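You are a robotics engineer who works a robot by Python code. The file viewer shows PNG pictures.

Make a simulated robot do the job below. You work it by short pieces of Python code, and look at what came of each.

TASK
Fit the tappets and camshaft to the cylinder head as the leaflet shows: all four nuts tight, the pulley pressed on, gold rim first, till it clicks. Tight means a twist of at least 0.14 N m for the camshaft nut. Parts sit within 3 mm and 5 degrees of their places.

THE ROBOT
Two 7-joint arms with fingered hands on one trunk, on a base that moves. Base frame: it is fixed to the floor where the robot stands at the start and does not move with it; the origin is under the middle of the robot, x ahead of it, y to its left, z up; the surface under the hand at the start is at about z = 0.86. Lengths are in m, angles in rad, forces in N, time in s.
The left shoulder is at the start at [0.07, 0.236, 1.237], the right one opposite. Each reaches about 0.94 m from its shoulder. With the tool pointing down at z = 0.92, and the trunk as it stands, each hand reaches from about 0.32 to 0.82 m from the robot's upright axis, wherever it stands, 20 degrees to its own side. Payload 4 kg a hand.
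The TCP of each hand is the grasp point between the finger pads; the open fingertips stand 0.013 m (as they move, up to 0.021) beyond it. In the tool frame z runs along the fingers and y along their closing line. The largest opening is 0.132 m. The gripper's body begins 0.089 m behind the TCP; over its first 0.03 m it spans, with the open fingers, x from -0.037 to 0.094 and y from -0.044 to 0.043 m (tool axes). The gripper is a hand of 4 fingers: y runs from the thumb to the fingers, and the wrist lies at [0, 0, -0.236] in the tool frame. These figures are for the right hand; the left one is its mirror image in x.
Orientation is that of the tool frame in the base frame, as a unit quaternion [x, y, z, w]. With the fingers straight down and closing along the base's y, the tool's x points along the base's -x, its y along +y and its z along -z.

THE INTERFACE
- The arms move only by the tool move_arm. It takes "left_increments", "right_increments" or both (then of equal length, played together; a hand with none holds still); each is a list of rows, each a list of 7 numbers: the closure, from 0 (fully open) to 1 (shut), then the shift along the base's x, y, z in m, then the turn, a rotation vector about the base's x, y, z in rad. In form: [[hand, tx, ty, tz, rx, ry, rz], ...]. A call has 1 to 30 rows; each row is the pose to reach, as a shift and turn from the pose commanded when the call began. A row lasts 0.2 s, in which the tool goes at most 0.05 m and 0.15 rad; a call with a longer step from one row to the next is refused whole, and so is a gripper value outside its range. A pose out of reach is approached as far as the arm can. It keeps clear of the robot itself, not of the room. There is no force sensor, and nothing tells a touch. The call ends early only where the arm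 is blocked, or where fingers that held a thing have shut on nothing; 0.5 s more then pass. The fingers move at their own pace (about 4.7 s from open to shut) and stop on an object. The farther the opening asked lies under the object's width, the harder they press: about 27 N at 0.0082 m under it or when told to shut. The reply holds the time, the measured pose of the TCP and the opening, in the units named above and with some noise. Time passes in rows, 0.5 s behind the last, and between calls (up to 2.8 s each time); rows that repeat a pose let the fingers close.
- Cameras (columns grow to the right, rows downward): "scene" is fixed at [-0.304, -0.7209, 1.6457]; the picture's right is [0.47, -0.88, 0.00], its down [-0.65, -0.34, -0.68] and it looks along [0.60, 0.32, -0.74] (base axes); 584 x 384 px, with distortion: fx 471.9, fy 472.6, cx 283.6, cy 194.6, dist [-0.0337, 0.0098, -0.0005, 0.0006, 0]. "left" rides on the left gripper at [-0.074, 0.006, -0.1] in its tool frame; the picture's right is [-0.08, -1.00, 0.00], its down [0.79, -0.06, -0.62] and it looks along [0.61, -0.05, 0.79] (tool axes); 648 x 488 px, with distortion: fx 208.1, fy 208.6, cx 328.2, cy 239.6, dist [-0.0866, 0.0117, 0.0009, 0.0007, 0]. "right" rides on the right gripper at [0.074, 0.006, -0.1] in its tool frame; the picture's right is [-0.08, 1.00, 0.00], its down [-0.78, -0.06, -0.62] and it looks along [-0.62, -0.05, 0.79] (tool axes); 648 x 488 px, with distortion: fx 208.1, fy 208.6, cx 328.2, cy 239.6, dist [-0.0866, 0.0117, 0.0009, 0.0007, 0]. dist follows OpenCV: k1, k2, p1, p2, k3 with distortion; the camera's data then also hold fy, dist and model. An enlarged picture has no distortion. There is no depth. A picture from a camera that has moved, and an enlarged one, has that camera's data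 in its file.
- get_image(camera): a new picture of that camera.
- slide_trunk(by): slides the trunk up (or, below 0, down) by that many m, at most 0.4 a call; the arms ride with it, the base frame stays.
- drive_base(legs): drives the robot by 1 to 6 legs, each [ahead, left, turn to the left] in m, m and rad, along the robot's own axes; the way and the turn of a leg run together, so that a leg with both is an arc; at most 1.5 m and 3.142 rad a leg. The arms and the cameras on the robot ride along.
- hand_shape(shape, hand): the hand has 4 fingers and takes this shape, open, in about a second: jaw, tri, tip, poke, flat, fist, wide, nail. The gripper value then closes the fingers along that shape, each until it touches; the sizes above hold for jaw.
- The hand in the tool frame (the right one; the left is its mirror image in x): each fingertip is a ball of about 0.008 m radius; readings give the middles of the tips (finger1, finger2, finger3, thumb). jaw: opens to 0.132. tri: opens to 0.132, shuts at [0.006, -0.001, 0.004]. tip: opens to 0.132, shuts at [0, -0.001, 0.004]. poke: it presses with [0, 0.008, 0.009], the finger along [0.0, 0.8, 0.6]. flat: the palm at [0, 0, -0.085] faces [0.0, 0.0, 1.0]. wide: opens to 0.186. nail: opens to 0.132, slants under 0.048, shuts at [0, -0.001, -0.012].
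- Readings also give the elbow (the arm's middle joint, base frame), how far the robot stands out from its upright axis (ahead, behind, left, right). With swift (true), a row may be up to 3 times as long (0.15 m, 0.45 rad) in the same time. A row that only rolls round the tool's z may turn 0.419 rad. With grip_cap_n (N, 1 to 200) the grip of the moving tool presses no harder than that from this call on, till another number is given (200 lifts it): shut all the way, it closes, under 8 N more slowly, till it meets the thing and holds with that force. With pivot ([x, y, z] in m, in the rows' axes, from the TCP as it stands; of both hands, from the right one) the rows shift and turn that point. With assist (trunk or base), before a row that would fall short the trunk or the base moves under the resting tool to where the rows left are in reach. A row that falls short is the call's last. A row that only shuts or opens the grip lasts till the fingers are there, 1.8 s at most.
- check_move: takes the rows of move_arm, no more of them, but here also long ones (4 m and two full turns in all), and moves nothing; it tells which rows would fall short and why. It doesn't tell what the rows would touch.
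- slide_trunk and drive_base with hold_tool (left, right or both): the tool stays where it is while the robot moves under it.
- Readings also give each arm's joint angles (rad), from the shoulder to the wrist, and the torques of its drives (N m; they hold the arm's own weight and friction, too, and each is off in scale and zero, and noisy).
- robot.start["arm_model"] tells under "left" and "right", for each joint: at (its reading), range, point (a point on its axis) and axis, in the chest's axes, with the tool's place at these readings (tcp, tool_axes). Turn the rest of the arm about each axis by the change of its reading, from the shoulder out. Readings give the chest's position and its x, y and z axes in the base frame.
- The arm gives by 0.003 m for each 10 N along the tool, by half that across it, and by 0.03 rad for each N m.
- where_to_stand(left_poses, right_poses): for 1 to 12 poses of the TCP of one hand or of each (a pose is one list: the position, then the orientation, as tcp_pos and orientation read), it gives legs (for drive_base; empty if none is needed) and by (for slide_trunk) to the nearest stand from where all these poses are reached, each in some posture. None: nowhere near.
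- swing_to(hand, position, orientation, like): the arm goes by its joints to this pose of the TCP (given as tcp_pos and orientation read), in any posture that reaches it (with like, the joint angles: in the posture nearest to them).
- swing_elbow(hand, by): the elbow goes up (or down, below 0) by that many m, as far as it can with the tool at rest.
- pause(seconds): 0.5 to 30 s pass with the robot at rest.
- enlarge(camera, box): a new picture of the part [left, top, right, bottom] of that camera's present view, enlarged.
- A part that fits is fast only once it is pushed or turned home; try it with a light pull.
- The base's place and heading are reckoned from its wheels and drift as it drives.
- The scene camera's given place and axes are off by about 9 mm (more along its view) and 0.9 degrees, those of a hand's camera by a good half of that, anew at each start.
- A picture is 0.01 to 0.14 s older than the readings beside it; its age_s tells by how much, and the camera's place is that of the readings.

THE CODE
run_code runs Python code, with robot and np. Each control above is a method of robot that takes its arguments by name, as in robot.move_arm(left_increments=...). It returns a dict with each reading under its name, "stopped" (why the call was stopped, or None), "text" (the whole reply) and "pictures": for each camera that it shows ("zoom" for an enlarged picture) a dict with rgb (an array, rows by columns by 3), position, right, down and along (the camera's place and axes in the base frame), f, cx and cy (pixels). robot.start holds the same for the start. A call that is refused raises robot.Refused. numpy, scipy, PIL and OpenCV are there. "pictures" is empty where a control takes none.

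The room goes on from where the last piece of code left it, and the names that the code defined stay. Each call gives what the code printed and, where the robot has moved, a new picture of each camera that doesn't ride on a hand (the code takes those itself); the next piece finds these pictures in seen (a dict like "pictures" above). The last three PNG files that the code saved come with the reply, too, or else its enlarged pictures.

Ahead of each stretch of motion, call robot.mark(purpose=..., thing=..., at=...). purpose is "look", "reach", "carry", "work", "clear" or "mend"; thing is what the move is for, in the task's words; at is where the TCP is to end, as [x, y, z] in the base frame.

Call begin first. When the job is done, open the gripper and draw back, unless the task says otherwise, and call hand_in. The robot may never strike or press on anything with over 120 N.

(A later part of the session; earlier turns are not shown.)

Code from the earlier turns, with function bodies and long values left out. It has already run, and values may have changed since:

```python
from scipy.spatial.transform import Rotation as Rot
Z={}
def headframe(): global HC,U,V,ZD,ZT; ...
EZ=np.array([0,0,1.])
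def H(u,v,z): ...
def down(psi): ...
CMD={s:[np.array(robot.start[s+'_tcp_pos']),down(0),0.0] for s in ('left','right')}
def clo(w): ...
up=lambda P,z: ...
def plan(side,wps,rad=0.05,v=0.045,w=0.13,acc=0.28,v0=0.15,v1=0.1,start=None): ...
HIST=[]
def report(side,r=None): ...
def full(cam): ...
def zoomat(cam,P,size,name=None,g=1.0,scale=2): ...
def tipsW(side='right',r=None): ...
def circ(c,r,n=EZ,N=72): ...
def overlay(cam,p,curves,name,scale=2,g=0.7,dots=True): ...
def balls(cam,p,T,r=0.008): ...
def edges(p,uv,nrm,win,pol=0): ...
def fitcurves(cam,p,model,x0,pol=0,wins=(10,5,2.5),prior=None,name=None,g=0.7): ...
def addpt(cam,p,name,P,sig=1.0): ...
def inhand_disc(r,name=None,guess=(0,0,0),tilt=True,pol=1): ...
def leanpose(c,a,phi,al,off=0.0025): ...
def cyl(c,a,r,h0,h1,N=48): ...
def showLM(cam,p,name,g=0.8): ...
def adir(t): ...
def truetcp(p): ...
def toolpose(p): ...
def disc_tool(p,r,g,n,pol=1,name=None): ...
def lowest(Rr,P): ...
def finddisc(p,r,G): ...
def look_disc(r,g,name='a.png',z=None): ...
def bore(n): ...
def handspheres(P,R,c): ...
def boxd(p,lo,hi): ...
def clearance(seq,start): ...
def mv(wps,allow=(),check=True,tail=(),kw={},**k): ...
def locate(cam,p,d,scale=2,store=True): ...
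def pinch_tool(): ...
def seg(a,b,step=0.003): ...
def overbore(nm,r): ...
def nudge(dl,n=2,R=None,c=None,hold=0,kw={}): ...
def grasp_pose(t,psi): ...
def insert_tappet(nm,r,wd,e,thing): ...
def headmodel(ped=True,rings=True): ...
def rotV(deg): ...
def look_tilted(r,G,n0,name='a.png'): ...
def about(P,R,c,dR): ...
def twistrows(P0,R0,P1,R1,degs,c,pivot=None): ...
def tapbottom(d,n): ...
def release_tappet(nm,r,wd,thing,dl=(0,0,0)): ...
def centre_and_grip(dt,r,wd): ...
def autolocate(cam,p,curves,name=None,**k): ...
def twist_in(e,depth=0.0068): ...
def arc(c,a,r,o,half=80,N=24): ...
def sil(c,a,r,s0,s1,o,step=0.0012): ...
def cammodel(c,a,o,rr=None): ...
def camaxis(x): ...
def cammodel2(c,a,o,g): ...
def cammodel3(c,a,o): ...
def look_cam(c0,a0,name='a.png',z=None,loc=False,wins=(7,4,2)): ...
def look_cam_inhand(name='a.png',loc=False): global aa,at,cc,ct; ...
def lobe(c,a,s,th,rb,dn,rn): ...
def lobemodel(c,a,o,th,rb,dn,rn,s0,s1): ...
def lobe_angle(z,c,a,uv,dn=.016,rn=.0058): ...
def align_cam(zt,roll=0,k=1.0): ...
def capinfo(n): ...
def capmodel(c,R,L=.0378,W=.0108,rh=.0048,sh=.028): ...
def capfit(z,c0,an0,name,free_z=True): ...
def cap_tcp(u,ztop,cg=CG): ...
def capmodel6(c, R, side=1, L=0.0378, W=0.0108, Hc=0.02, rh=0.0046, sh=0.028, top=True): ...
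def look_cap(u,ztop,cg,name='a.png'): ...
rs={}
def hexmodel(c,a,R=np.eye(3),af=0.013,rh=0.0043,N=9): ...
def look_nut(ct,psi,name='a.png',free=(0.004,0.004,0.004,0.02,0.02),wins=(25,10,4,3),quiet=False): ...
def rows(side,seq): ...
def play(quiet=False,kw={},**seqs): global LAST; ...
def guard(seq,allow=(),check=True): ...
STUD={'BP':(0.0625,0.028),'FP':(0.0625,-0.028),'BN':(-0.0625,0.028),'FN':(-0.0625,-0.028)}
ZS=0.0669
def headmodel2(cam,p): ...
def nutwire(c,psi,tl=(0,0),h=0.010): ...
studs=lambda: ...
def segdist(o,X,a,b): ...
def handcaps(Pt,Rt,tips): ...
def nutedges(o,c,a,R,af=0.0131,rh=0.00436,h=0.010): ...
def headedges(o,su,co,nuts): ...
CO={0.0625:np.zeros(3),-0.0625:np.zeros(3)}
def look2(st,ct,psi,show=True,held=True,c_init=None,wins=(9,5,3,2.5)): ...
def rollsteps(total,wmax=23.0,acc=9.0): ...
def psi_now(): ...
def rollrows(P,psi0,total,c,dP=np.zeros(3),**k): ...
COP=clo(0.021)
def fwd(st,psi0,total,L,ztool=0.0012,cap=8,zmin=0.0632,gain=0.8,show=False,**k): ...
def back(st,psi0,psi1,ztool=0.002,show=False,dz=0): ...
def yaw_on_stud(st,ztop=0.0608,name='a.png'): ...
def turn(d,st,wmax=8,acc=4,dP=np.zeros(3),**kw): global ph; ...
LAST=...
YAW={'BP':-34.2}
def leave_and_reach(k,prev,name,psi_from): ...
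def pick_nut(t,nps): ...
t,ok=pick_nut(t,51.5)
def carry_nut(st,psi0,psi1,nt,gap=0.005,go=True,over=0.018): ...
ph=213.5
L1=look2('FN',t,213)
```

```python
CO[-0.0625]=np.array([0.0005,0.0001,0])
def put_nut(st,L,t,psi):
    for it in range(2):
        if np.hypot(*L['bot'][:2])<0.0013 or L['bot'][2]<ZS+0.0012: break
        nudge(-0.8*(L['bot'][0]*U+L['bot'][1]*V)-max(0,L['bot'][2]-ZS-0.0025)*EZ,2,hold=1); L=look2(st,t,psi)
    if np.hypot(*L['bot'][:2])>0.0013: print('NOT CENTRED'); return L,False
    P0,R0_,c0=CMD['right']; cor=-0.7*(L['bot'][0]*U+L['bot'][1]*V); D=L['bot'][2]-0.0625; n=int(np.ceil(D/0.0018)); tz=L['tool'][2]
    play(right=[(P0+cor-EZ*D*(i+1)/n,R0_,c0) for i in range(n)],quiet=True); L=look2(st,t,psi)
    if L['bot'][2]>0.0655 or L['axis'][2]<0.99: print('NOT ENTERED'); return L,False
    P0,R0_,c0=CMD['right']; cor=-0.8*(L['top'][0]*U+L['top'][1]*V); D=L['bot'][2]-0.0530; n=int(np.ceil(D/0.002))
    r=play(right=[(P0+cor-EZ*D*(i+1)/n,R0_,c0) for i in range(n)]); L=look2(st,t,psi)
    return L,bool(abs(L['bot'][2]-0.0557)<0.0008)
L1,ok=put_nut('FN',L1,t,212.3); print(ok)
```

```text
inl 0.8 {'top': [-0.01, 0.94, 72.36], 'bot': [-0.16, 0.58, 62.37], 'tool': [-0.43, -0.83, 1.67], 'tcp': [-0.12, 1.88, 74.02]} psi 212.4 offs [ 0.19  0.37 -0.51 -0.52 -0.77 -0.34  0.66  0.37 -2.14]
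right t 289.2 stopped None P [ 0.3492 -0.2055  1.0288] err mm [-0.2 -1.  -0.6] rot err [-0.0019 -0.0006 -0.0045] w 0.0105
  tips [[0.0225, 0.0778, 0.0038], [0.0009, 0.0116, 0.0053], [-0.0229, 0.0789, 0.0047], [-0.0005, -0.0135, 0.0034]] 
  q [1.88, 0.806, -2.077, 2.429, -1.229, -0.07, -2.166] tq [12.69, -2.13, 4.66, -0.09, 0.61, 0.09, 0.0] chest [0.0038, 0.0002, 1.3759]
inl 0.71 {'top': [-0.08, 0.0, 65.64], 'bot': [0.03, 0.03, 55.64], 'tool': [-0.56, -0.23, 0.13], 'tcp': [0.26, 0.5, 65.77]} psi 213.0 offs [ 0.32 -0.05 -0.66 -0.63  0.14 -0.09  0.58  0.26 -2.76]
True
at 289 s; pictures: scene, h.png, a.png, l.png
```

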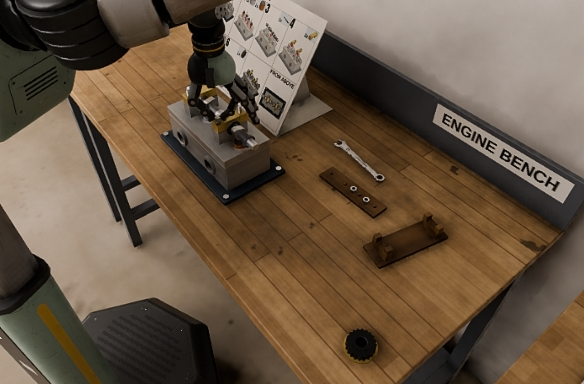

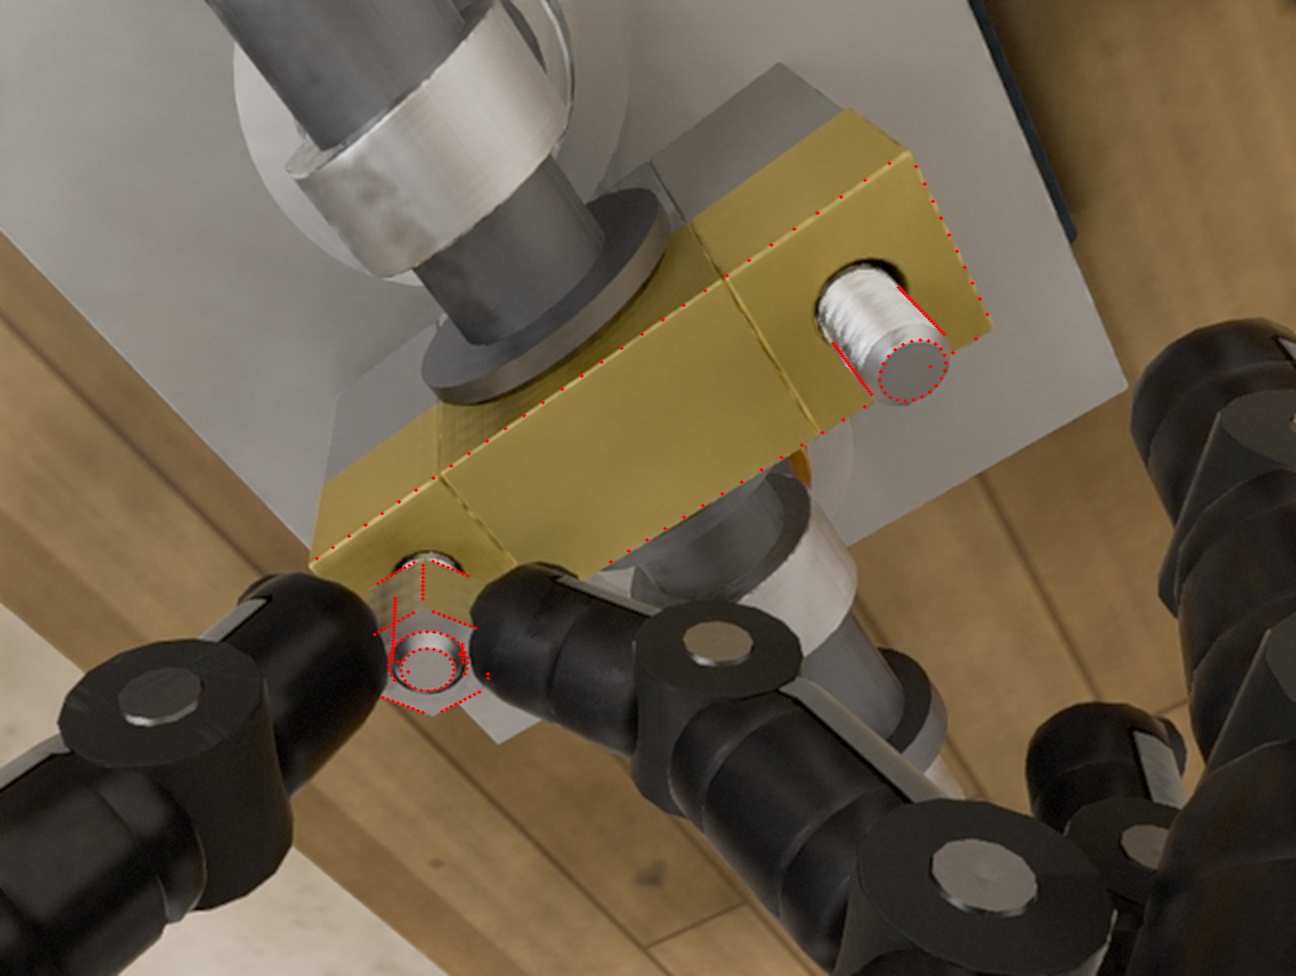

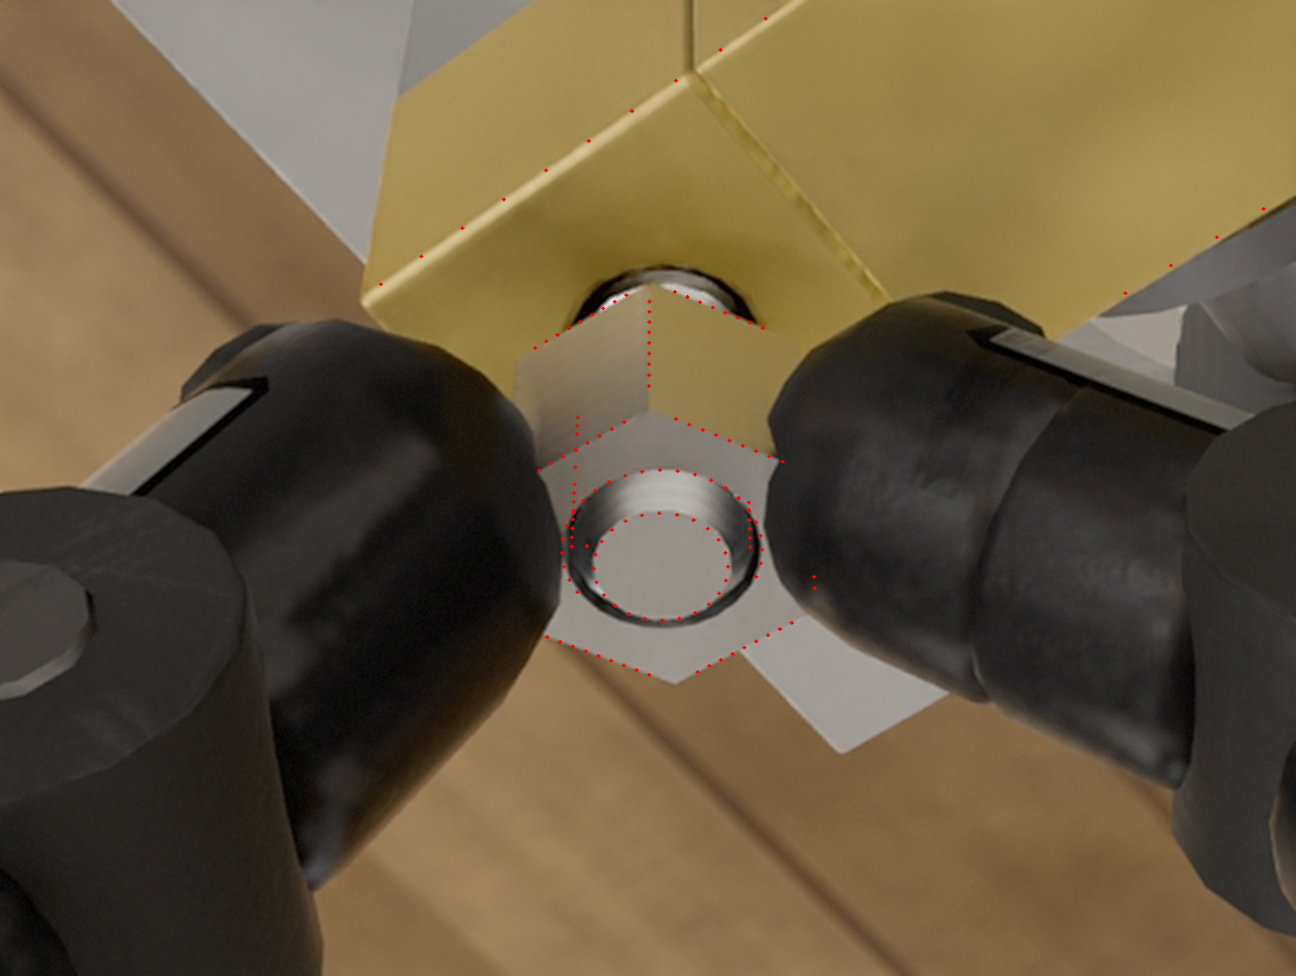

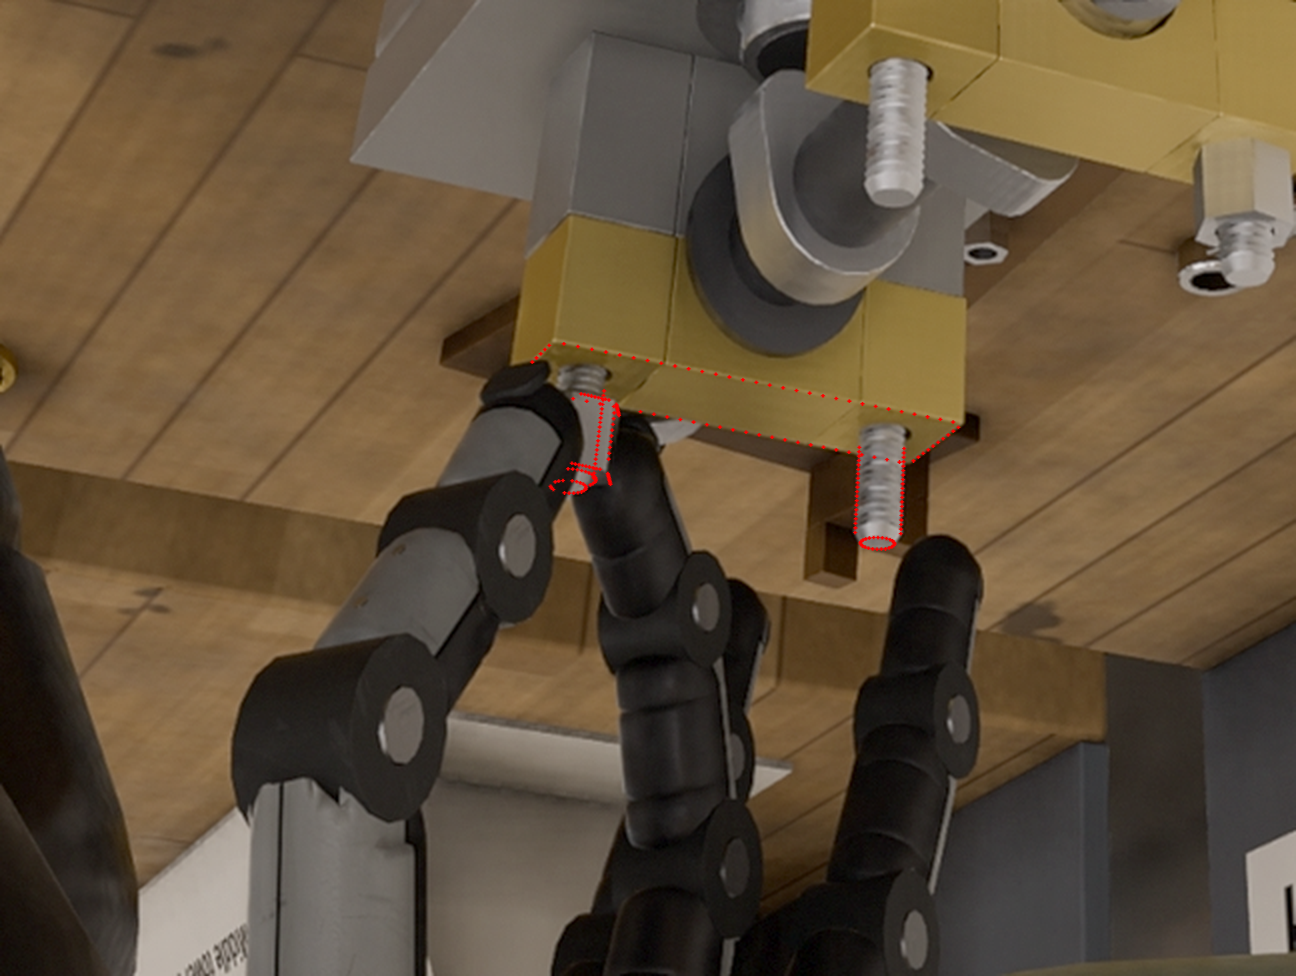

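```python
TOT={}
def run_down(st,L,name,end=-66.5):
    global ph
    robot.mark(purpose='work',thing=name+': screw it down',at=H(*STUD[st],0.063).tolist())
    y0=L['psi']; z0=L['bot'][2]; P0,R0_,c0=CMD['right']
    r=play(right=rollrows(P0,ph,end-ph,1.0,dP=-0.0002*EZ-0.7*(L['tcp'][0]*U+L['tcp'][1]*V)),quiet=True); ph=end; print('q',r['right_joint angles'])
    L=look2(st,[0,0,0.0012],ph+2,show=False); TOT[st]=y0-L['psi']
    for i in range(4):
        if abs(L['psi']-ph)>8 or LAST['stopped'] or abs(z0-L['bot'][2]-TOT[st]/360*0.00125)>0.0006: print('CHECK',TOT[st]); return look2(st,[0,0,0.0015],ph+2),False
        p1=L['psi']+300; L=back(st,ph,p1,dz=0.001 if i==0 else 0.0002,show=(i==3)); ph=p1
        if np.hypot(*L['top'][:2])>0.001 or abs(L['psi']-p1)>4: print('CHECK fit'); return L,False
        if i==3: break
        L=fwd(st,p1,p1-end,L,zmin=0.0638); ph=end; TOT[st]+=p1-L['psi']
    print('total',TOT[st]); return L,True
L1,ok=run_down('FN',L1,'second nut'); print(ok,ph)
```

```text
q [1.834, 0.827, -2.021, 2.435, -1.269, -0.082, 2.719]
inl 0.72 {'top': [0.06, 0.11, 64.87], 'bot': [0.13, 0.07, 54.87], 'tool': [-0.21, -0.55, 0.48], 'tcp': [0.6, 0.33, 65.34]} psi -64.4 offs [ 0.07 -0.26 -0.81 -0.58 -1.4  -0.4   0.41  0.92  1.23]
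back t 296.9 None w 0.0217 q [1.93, 0.782, -2.149, 2.429, -1.178, -0.068, -2.548] tq [14.6, -1.52, 5.33, -0.14, 0.09, 0.08, 0.04] elbow [0.3239, -0.4585, 1.4532]
inl 0.8 {'top': [-0.05, -0.01, 64.85], 'bot': [0.06, 0.06, 54.85], 'tool': [0.77, -0.58, -0.6], 'tcp': [-0.91, 0.42, 64.25]} psi 235.3 offs [ 0.47  0.29 -0.29 -0.63 -1.3  -0.46  0.62  0.48 -2.49]
fwd t 301.4 None w 0.0097 q [1.829, 0.822, -2.018, 2.428, -1.272, -0.079, 2.719] tq [14.59, -2.02, 7.15, -0.73, 0.73, -0.45, 0.05] elbow [0.3251, -0.4692, 1.4277]
inl 0.74 {'top': [0.09, 0.04, 63.88], 'bot': [0.17, 0.02, 53.88], 'tool': [0.43, -0.46, 1.68], 'tcp': [0.14, 0.66, 65.55]} psi -64.7 offs [ 0.13 -0.31 -0.8  -0.53 -0.63 -0.19  0.47  0.92 -7.16]
back t 306.1 None w 0.0207 q [1.946, 0.771, -2.154, 2.431, -1.171, -0.056, -2.534] tq [13.93, -1.44, 5.13, -0.34, 0.21, -0.1, -0.02] elbow [0.3244, -0.4617, 1.4563]
inl 0.78 {'top': [-0.11, -0.04, 63.76], 'bot': [0.01, 0.03, 53.76], 'tool': [-1.18, 0.39, 2.48], 'tcp': [1.13, -0.2, 66.23]} psi 235.2 offs [ 0.47  0.35 -0.2  -0.53 -0.79 -0.24  0.63  0.47 -1.95]
fwd t 310.6 None w 0.0102 q [1.824, 0.829, -2.012, 2.431, -1.278, -0.08, 2.719] tq [13.28, -0.59, 5.07, -0.26, -0.3, 0.08, 0.03] elbow [0.3213, -0.473, 1.4237]
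inl 0.73 {'top': [0.08, -0.05, 62.85], 'bot': [0.15, -0.08, 52.85], 'tool': [0.7, 0.14, 0.86], 'tcp': [-0.5, 0.36, 63.71]} psi -64.5 offs [-0.08  0.   -0.4  -0.71 -1.7  -0.54  0.33  0.8   0.43]
back t 315.0 None w 0.0212 q [1.934, 0.775, -2.15, 2.431, -1.176, -0.066, -2.546] tq [14.54, -1.35, 5.45, -0.41, 0.04, 0.05, 0.06] elbow [0.3265, -0.4574, 1.4541]
inl 0.78 {'top': [-0.14, 0.02, 62.69], 'bot': [-0.01, 0.05, 52.69], 'tool': [-0.09, 0.14, 1.57], 'tcp': [-0.02, -0.11, 64.26]} psi 235.0 offs [ 0.36  0.25 -0.47 -0.56 -0.52 -0.16  0.62  0.52 -1.51]
fwd t 320.0 None w 0.0099 q [1.833, 0.822, -2.026, 2.435, -1.269, -0.087, 2.723] tq [15.7, -1.13, 6.77, -0.29, -0.05, -0.25, 0.07] elbow [0.3222, -0.4713, 1.4251]
inl 0.7 {'top': [0.16, -0.04, 61.8], 'bot': [0.22, -0.12, 51.8], 'tool': [-0.12, 0.31, 1.6], 'tcp': [0.02, -0.35, 63.4]} psi -65.0 offs [-0.1   0.31 -0.12 -0.38  0.2   0.16  0.43  0.73 -0.98]
back t 324.5 None w 0.0204 q [1.939, 0.782, -2.161, 2.431, -1.166, -0.068, -2.545] tq [14.34, -1.99, 5.53, 0.23, 0.0, -0.12, -0.01] elbow [0.3247, -0.4606, 1.4558]
inl 0.8 {'top': [-0.13, 0.02, 61.67], 'bot': [-0.02, 0.05, 51.67], 'tool': [0.77, -0.67, 2.52], 'tcp': [-1.02, 0.52, 64.18]} psi 235.2 offs [ 0.37  0.46 -0.26 -0.51 -0.63 -0.24  0.67  0.48 -0.58]
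total 1177.9989520786896
True 234.9981584463131
at 325 s; pictures: scene, h.png, a.png, l.png
```

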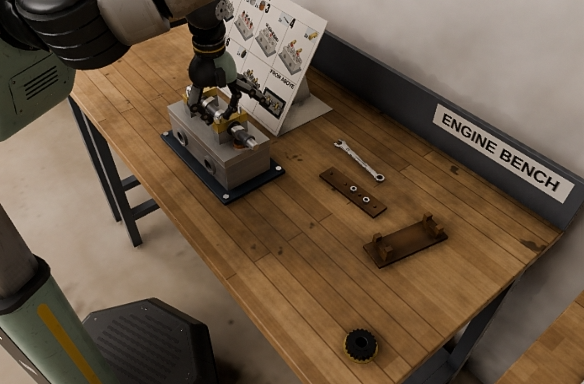

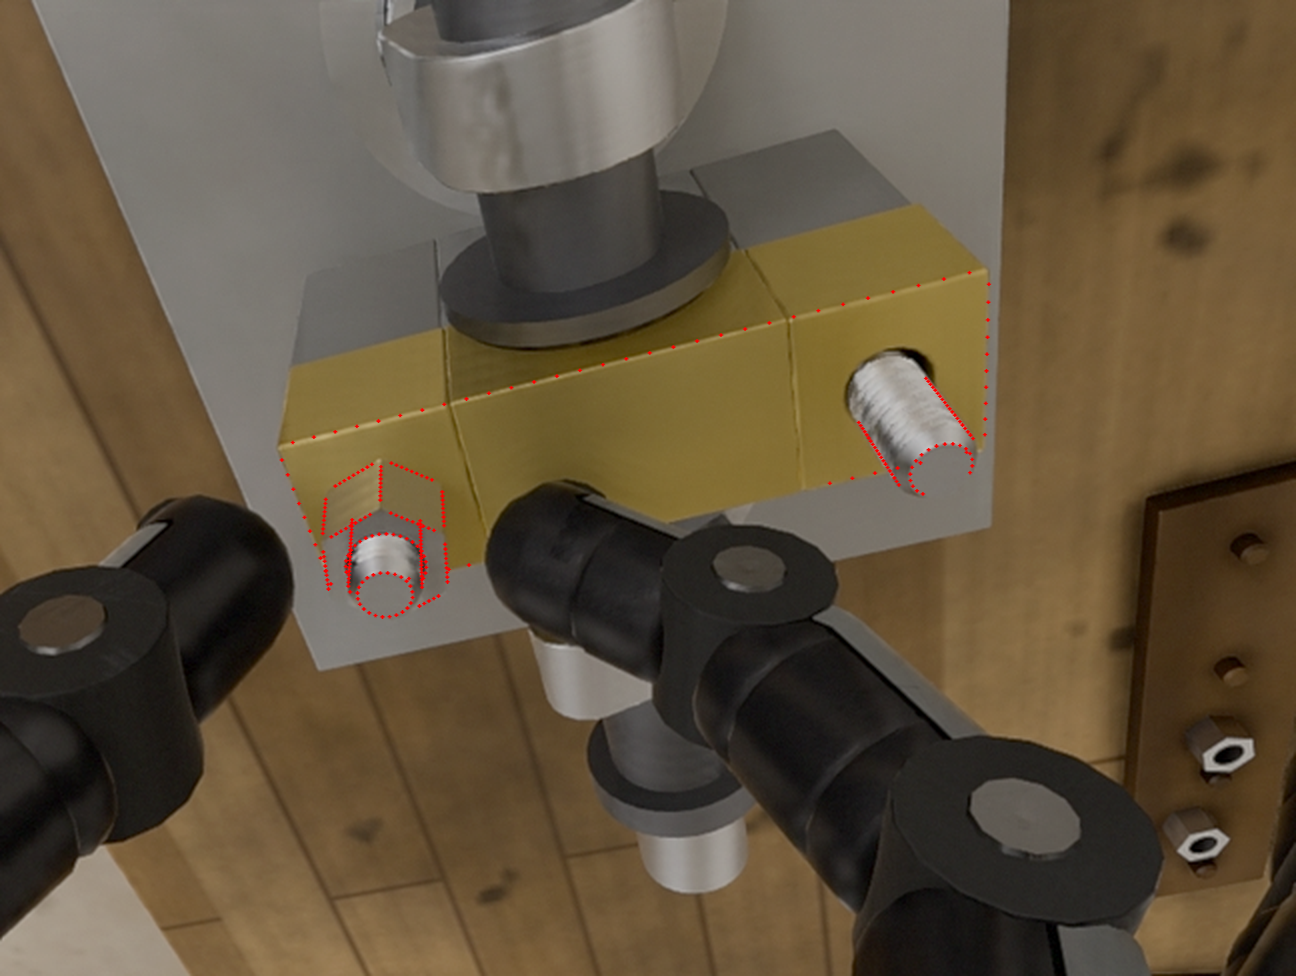

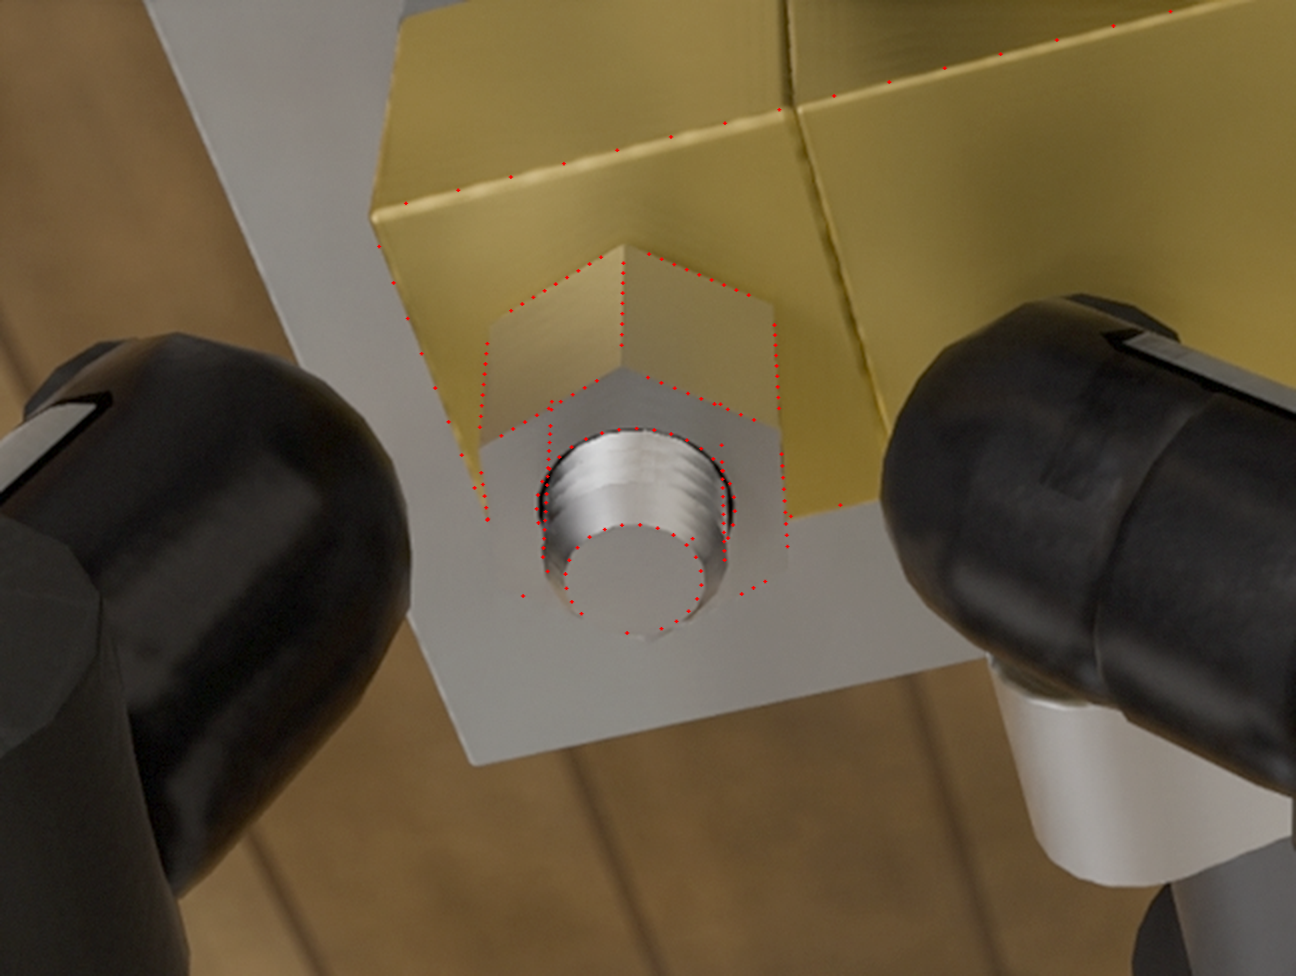

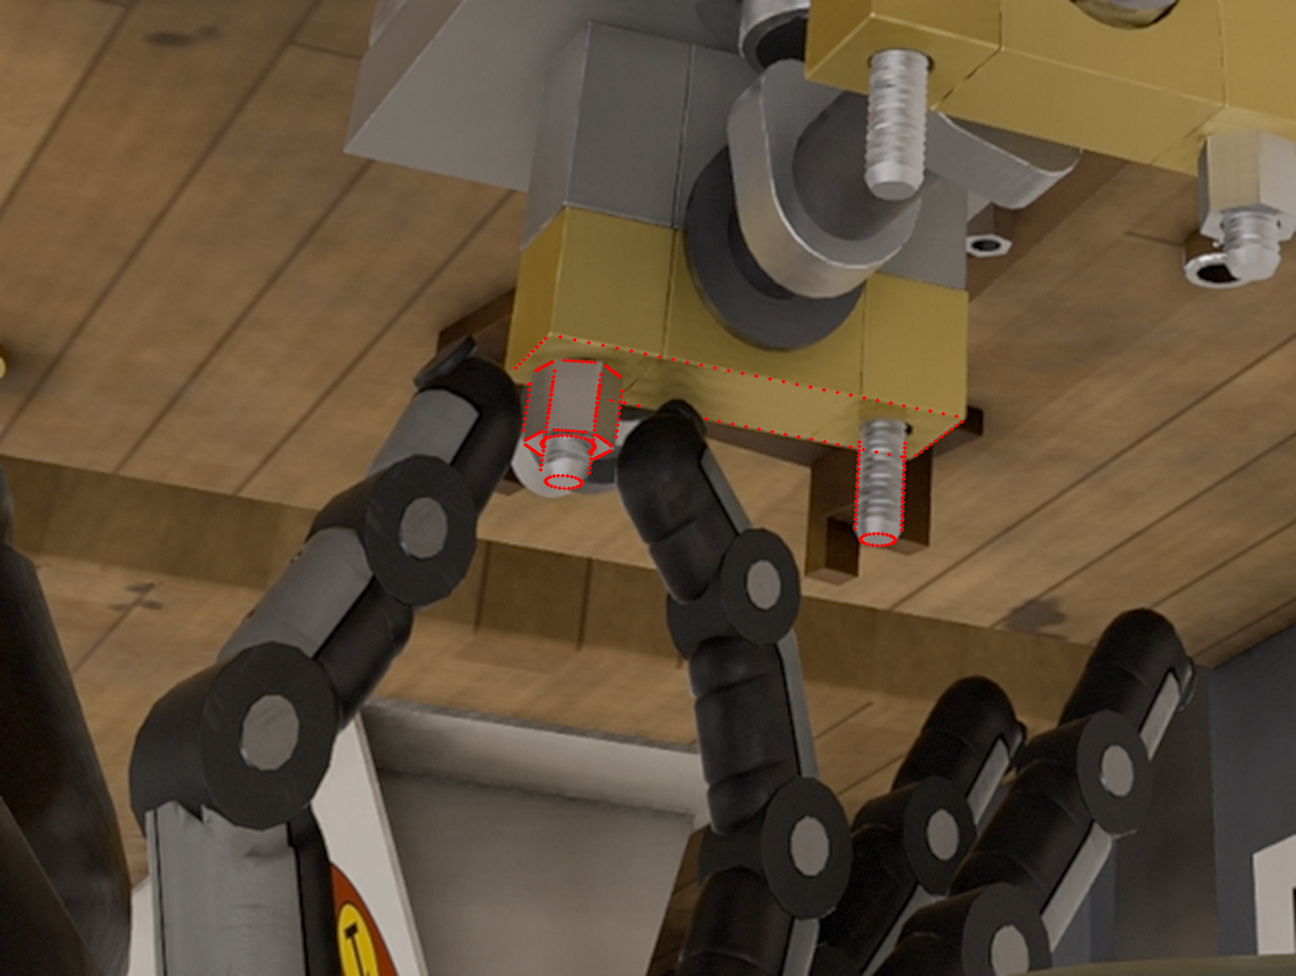

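```python
def Rtilt(psi,deg=2.5):
    R=down(psi)@Rot.from_rotvec([np.radians(deg),0,0]).as_matrix()
    if (R@[0,-1,0])[2]>0: R=down(psi)@Rot.from_rotvec([-np.radians(deg),0,0]).as_matrix()
    return R
def snug(st,L,target=1468):
    global ph
    p1=ph; d=target-TOT[st]+8; P0,R0_,c0=CMD['right']
    P1=P0-0.7*(L['tcp'][0]*U+L['tcp'][1]*V)+0.7*(0.0638-L['tcp'][2])*EZ
    r=play(right=[(P1,down(p1),clo(0.016)),(P1,down(p1),1.0)]+rollrows(P1,p1,-d,1.0,acc=6),kw=dict(grip_cap_n=8),quiet=True); ph=p1-d
    lag,t=yaw_on_stud(st,name='h.png'); TOT[st]+=d-lag; YAW[st]=ph+lag; print('total',TOT[st])
    p1=min(YAW[st]+60-4,3); P0=CMD['right'][0]
    s=[(P0,down(ph),COP)]+rollrows(P0,ph,p1-ph,COP,wmax=14,acc=7)+[(P0-0.001*EZ,Rtilt(p1),COP)]
    r=play(right=s,quiet=True); ph=p1; return yaw_on_stud(st)
lag,t=snug('FN',L1)
```

```text
hand -63.0 nut -41.5 lag 21.5 (0.78, 0.29, 74) tool [-1.9 -0.5  5.5] tq7 0.07 tq [12.77, -0.44, 4.4, 0.34, -0.32, 0.03] tips [0.0007, 0.0105, 0.0038] [-0.0004, -0.0138, 0.0027]
total 1454.4650532360095
hand 3.0 nut 18.3 lag 15.3 (0.75, 0.46, 129) tool [ 0.6 -0.8  2. ] tq7 0.08 tq [13.6, -1.78, 5.58, 0.03, 0.24, 0.06] tips [0.0001, 0.0178, 0.0053] [-0.0001, -0.0198, 0.0042]
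at 332 s; pictures: scene, h.png, a.png
```

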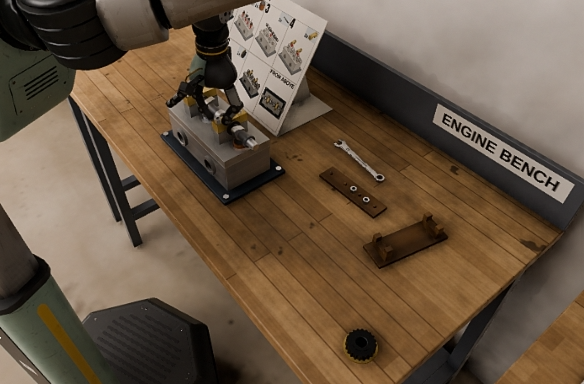

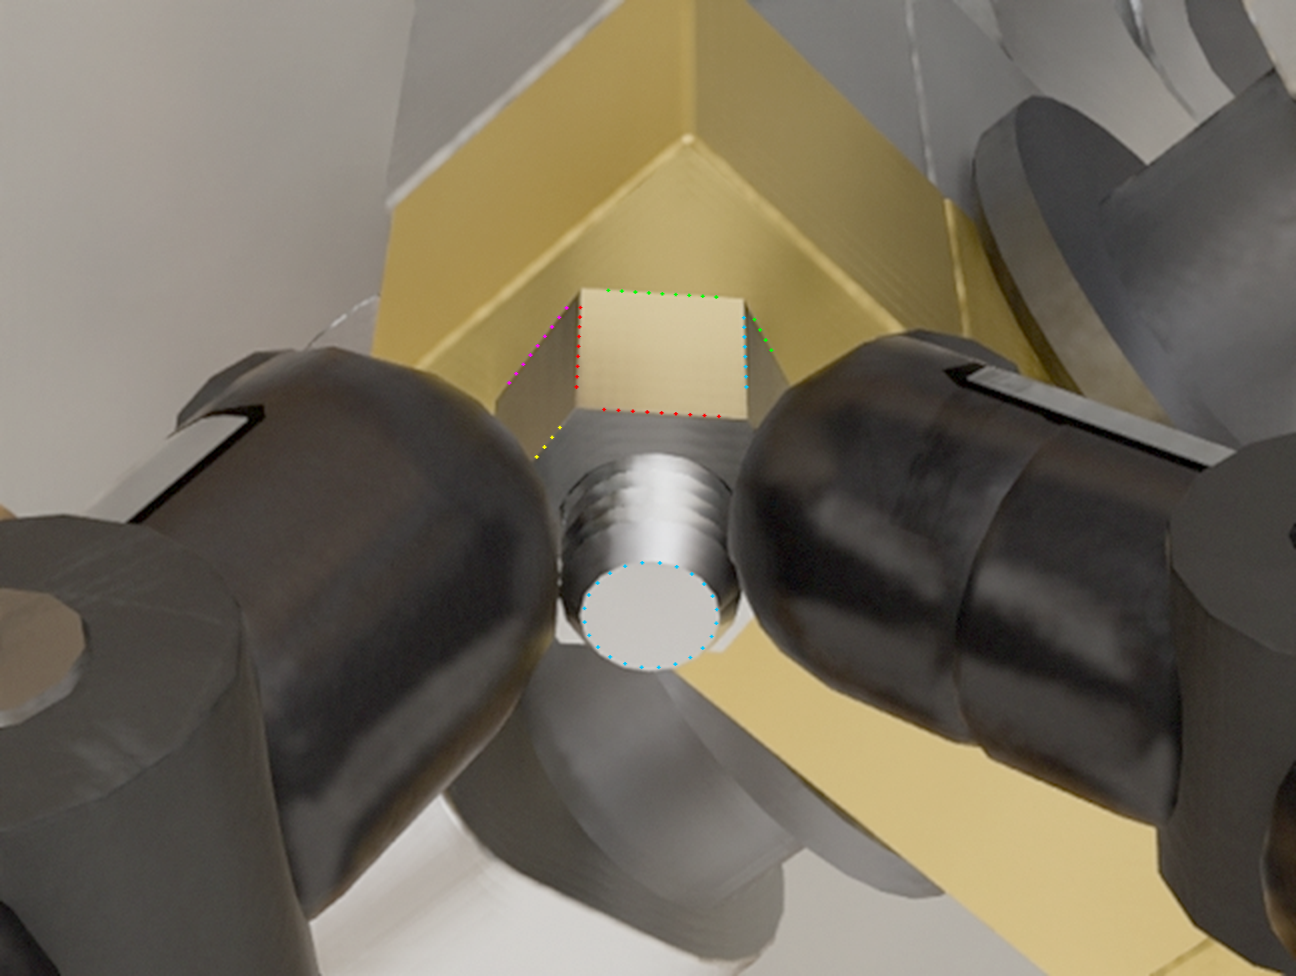

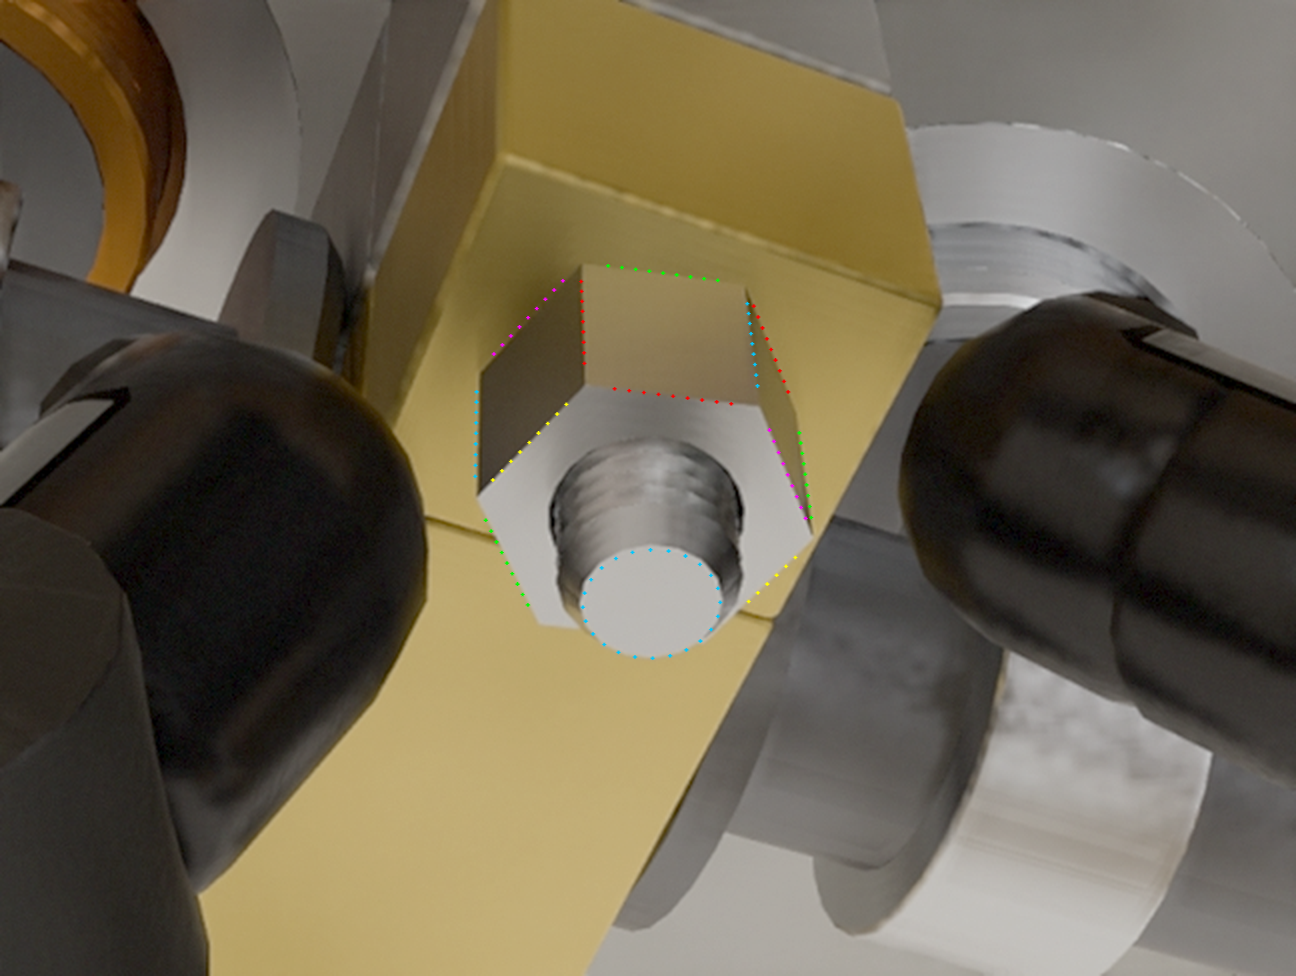

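```python
def tiltrows(P,psi0,total,c,dP=np.zeros(3),wmax=4,acc=2):
    a=rollsteps(total,wmax,acc); return [(P+dP*x/total,Rtilt(psi0+x),c) for x in a]
def after(st,name='a.png'):
    lag,t=yaw_on_stud(st,0.0606,name); d=(YAW[st]-(ph+lag)+10)%60-10; TOT[st]+=d; YAW[st]=ph+lag; print('   t',LAST['clock'],'nut moved',round(d,1),'total',round(TOT[st],1)); return lag,t,d
def bite(st,t,deg,cap=24,zt=0.0007):
    global ph
    P0,R0_,c0=CMD['right']; P1=P0+down(ph)@((t-[-0.0004,-0.0003,zt])*[0.7,0.7,1]); assert np.linalg.norm(P1-P0)<0.006
    s=[(P1,R0_,clo(0.018))]+[(P1,R0_,1.0)]*2+tiltrows(P1,ph,-deg,1.0,dP=-0.0005*EZ); ph-=deg
    play(right=s,kw=dict(grip_cap_n=cap),quiet=True); return after(st)
def more(st,deg,dP=np.zeros(3),**kw):
    global ph
    P0,R0_,c0=CMD['right']; s=tiltrows(P0,ph,-deg,1.0,dP); ph-=deg; play(right=s,quiet=True,kw=kw); return after(st)
robot.mark(purpose='work',thing='second nut: tighten it',at=CMD['right'][0].tolist())
lag,t,d=bite('FN',t,24)
```

```text
hand -21.0 nut 15.1 lag 36.1 (0.75, 0.32, 69) tool [-5.7  0.4  0.2] tq7 0.0 tq [16.1, -1.09, 7.38, -3.91, -0.45, -2.42] tips [-0.0002, 0.0121, 0.0048] [0.0, -0.0111, 0.0023]
   t 335.3 nut moved 3.4 total 1457.9
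at 335 s; pictures: scene, a.png
```

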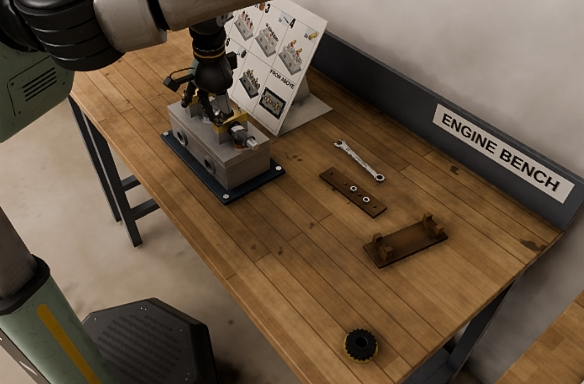

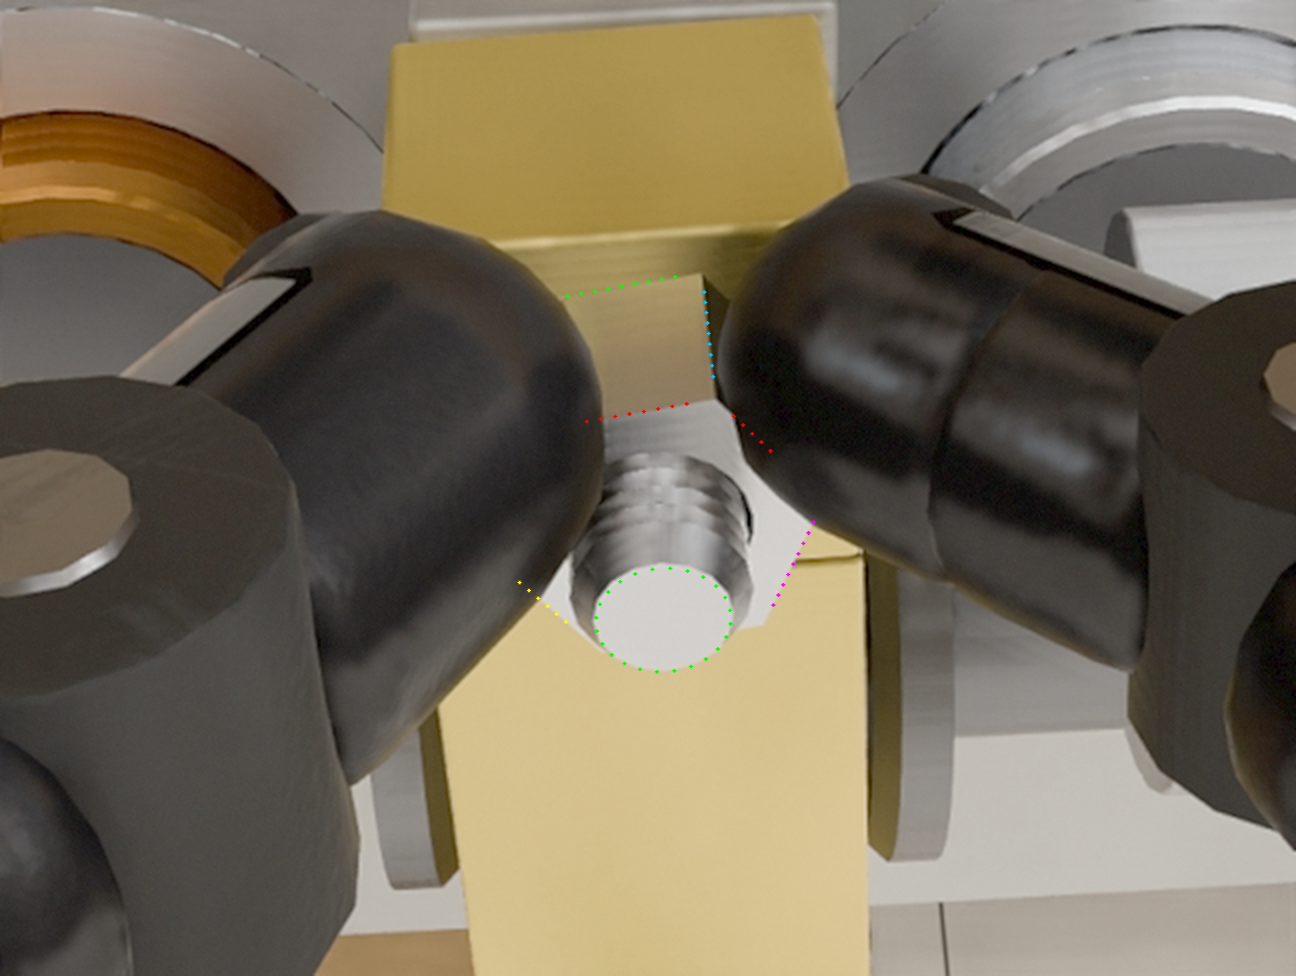

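```python
robot.mark(purpose='mend',thing='second nut: grip it again after the thumb slid over a corner',at=CMD['right'][0].tolist())
P0,R0_,c0=CMD['right']; p1=3.0
r=play(right=[(P0,R0_,COP)]+tiltrows(P0,ph,p1-ph,COP,wmax=8,acc=5),quiet=True); ph=p1
lag,t,d=after('FN')
P0,R0_,c0=CMD['right']; P1=P0+down(ph)@((t-[-0.0004,-0.0003,0.0005])*[0.7,0.7,0.7]); assert np.linalg.norm(P1-P0)<0.004
r=play(right=[(P1,R0_,clo(0.018))]+[(P1,R0_,1.0)]*8,kw=dict(grip_cap_n=200),quiet=True)
lag,t,d=after('FN')
full('left'); Z['l']=zoomat('left',H(*STUD['FN'],0.06),0.03,'l.png',g=0.6)
full('scene'); Z['s']=zoomat('scene',H(*STUD['FN'],0.06),0.03,'s.png',g=0.6)
```

```text
hand 3.0 nut 15.6 lag 12.6 (0.81, 0.3, 109) tool [-0.1 -0.7 -0.6] tq7 0.01 tq [13.97, -1.78, 5.89, 0.48, 0.25, 0.1] tips [-0.0005, 0.0184, 0.0058] [0.0, -0.0204, 0.0039]
   t 337.5 nut moved -0.5 total 1457.4
hand 3.0 nut 15.7 lag 12.7 (0.85, 0.27, 88) tool [-0.8 -0.4 -0.3] tq7 -0.08 tq [13.5, -0.92, 5.19, 0.3, -0.11, 0.16] tips [0.0001, 0.0143, 0.0042] [0.0, -0.0138, 0.0017]
   t 340.0 nut moved -0.1 total 1457.3
at 340 s; pictures: scene, a.png, l.png, s.png
```

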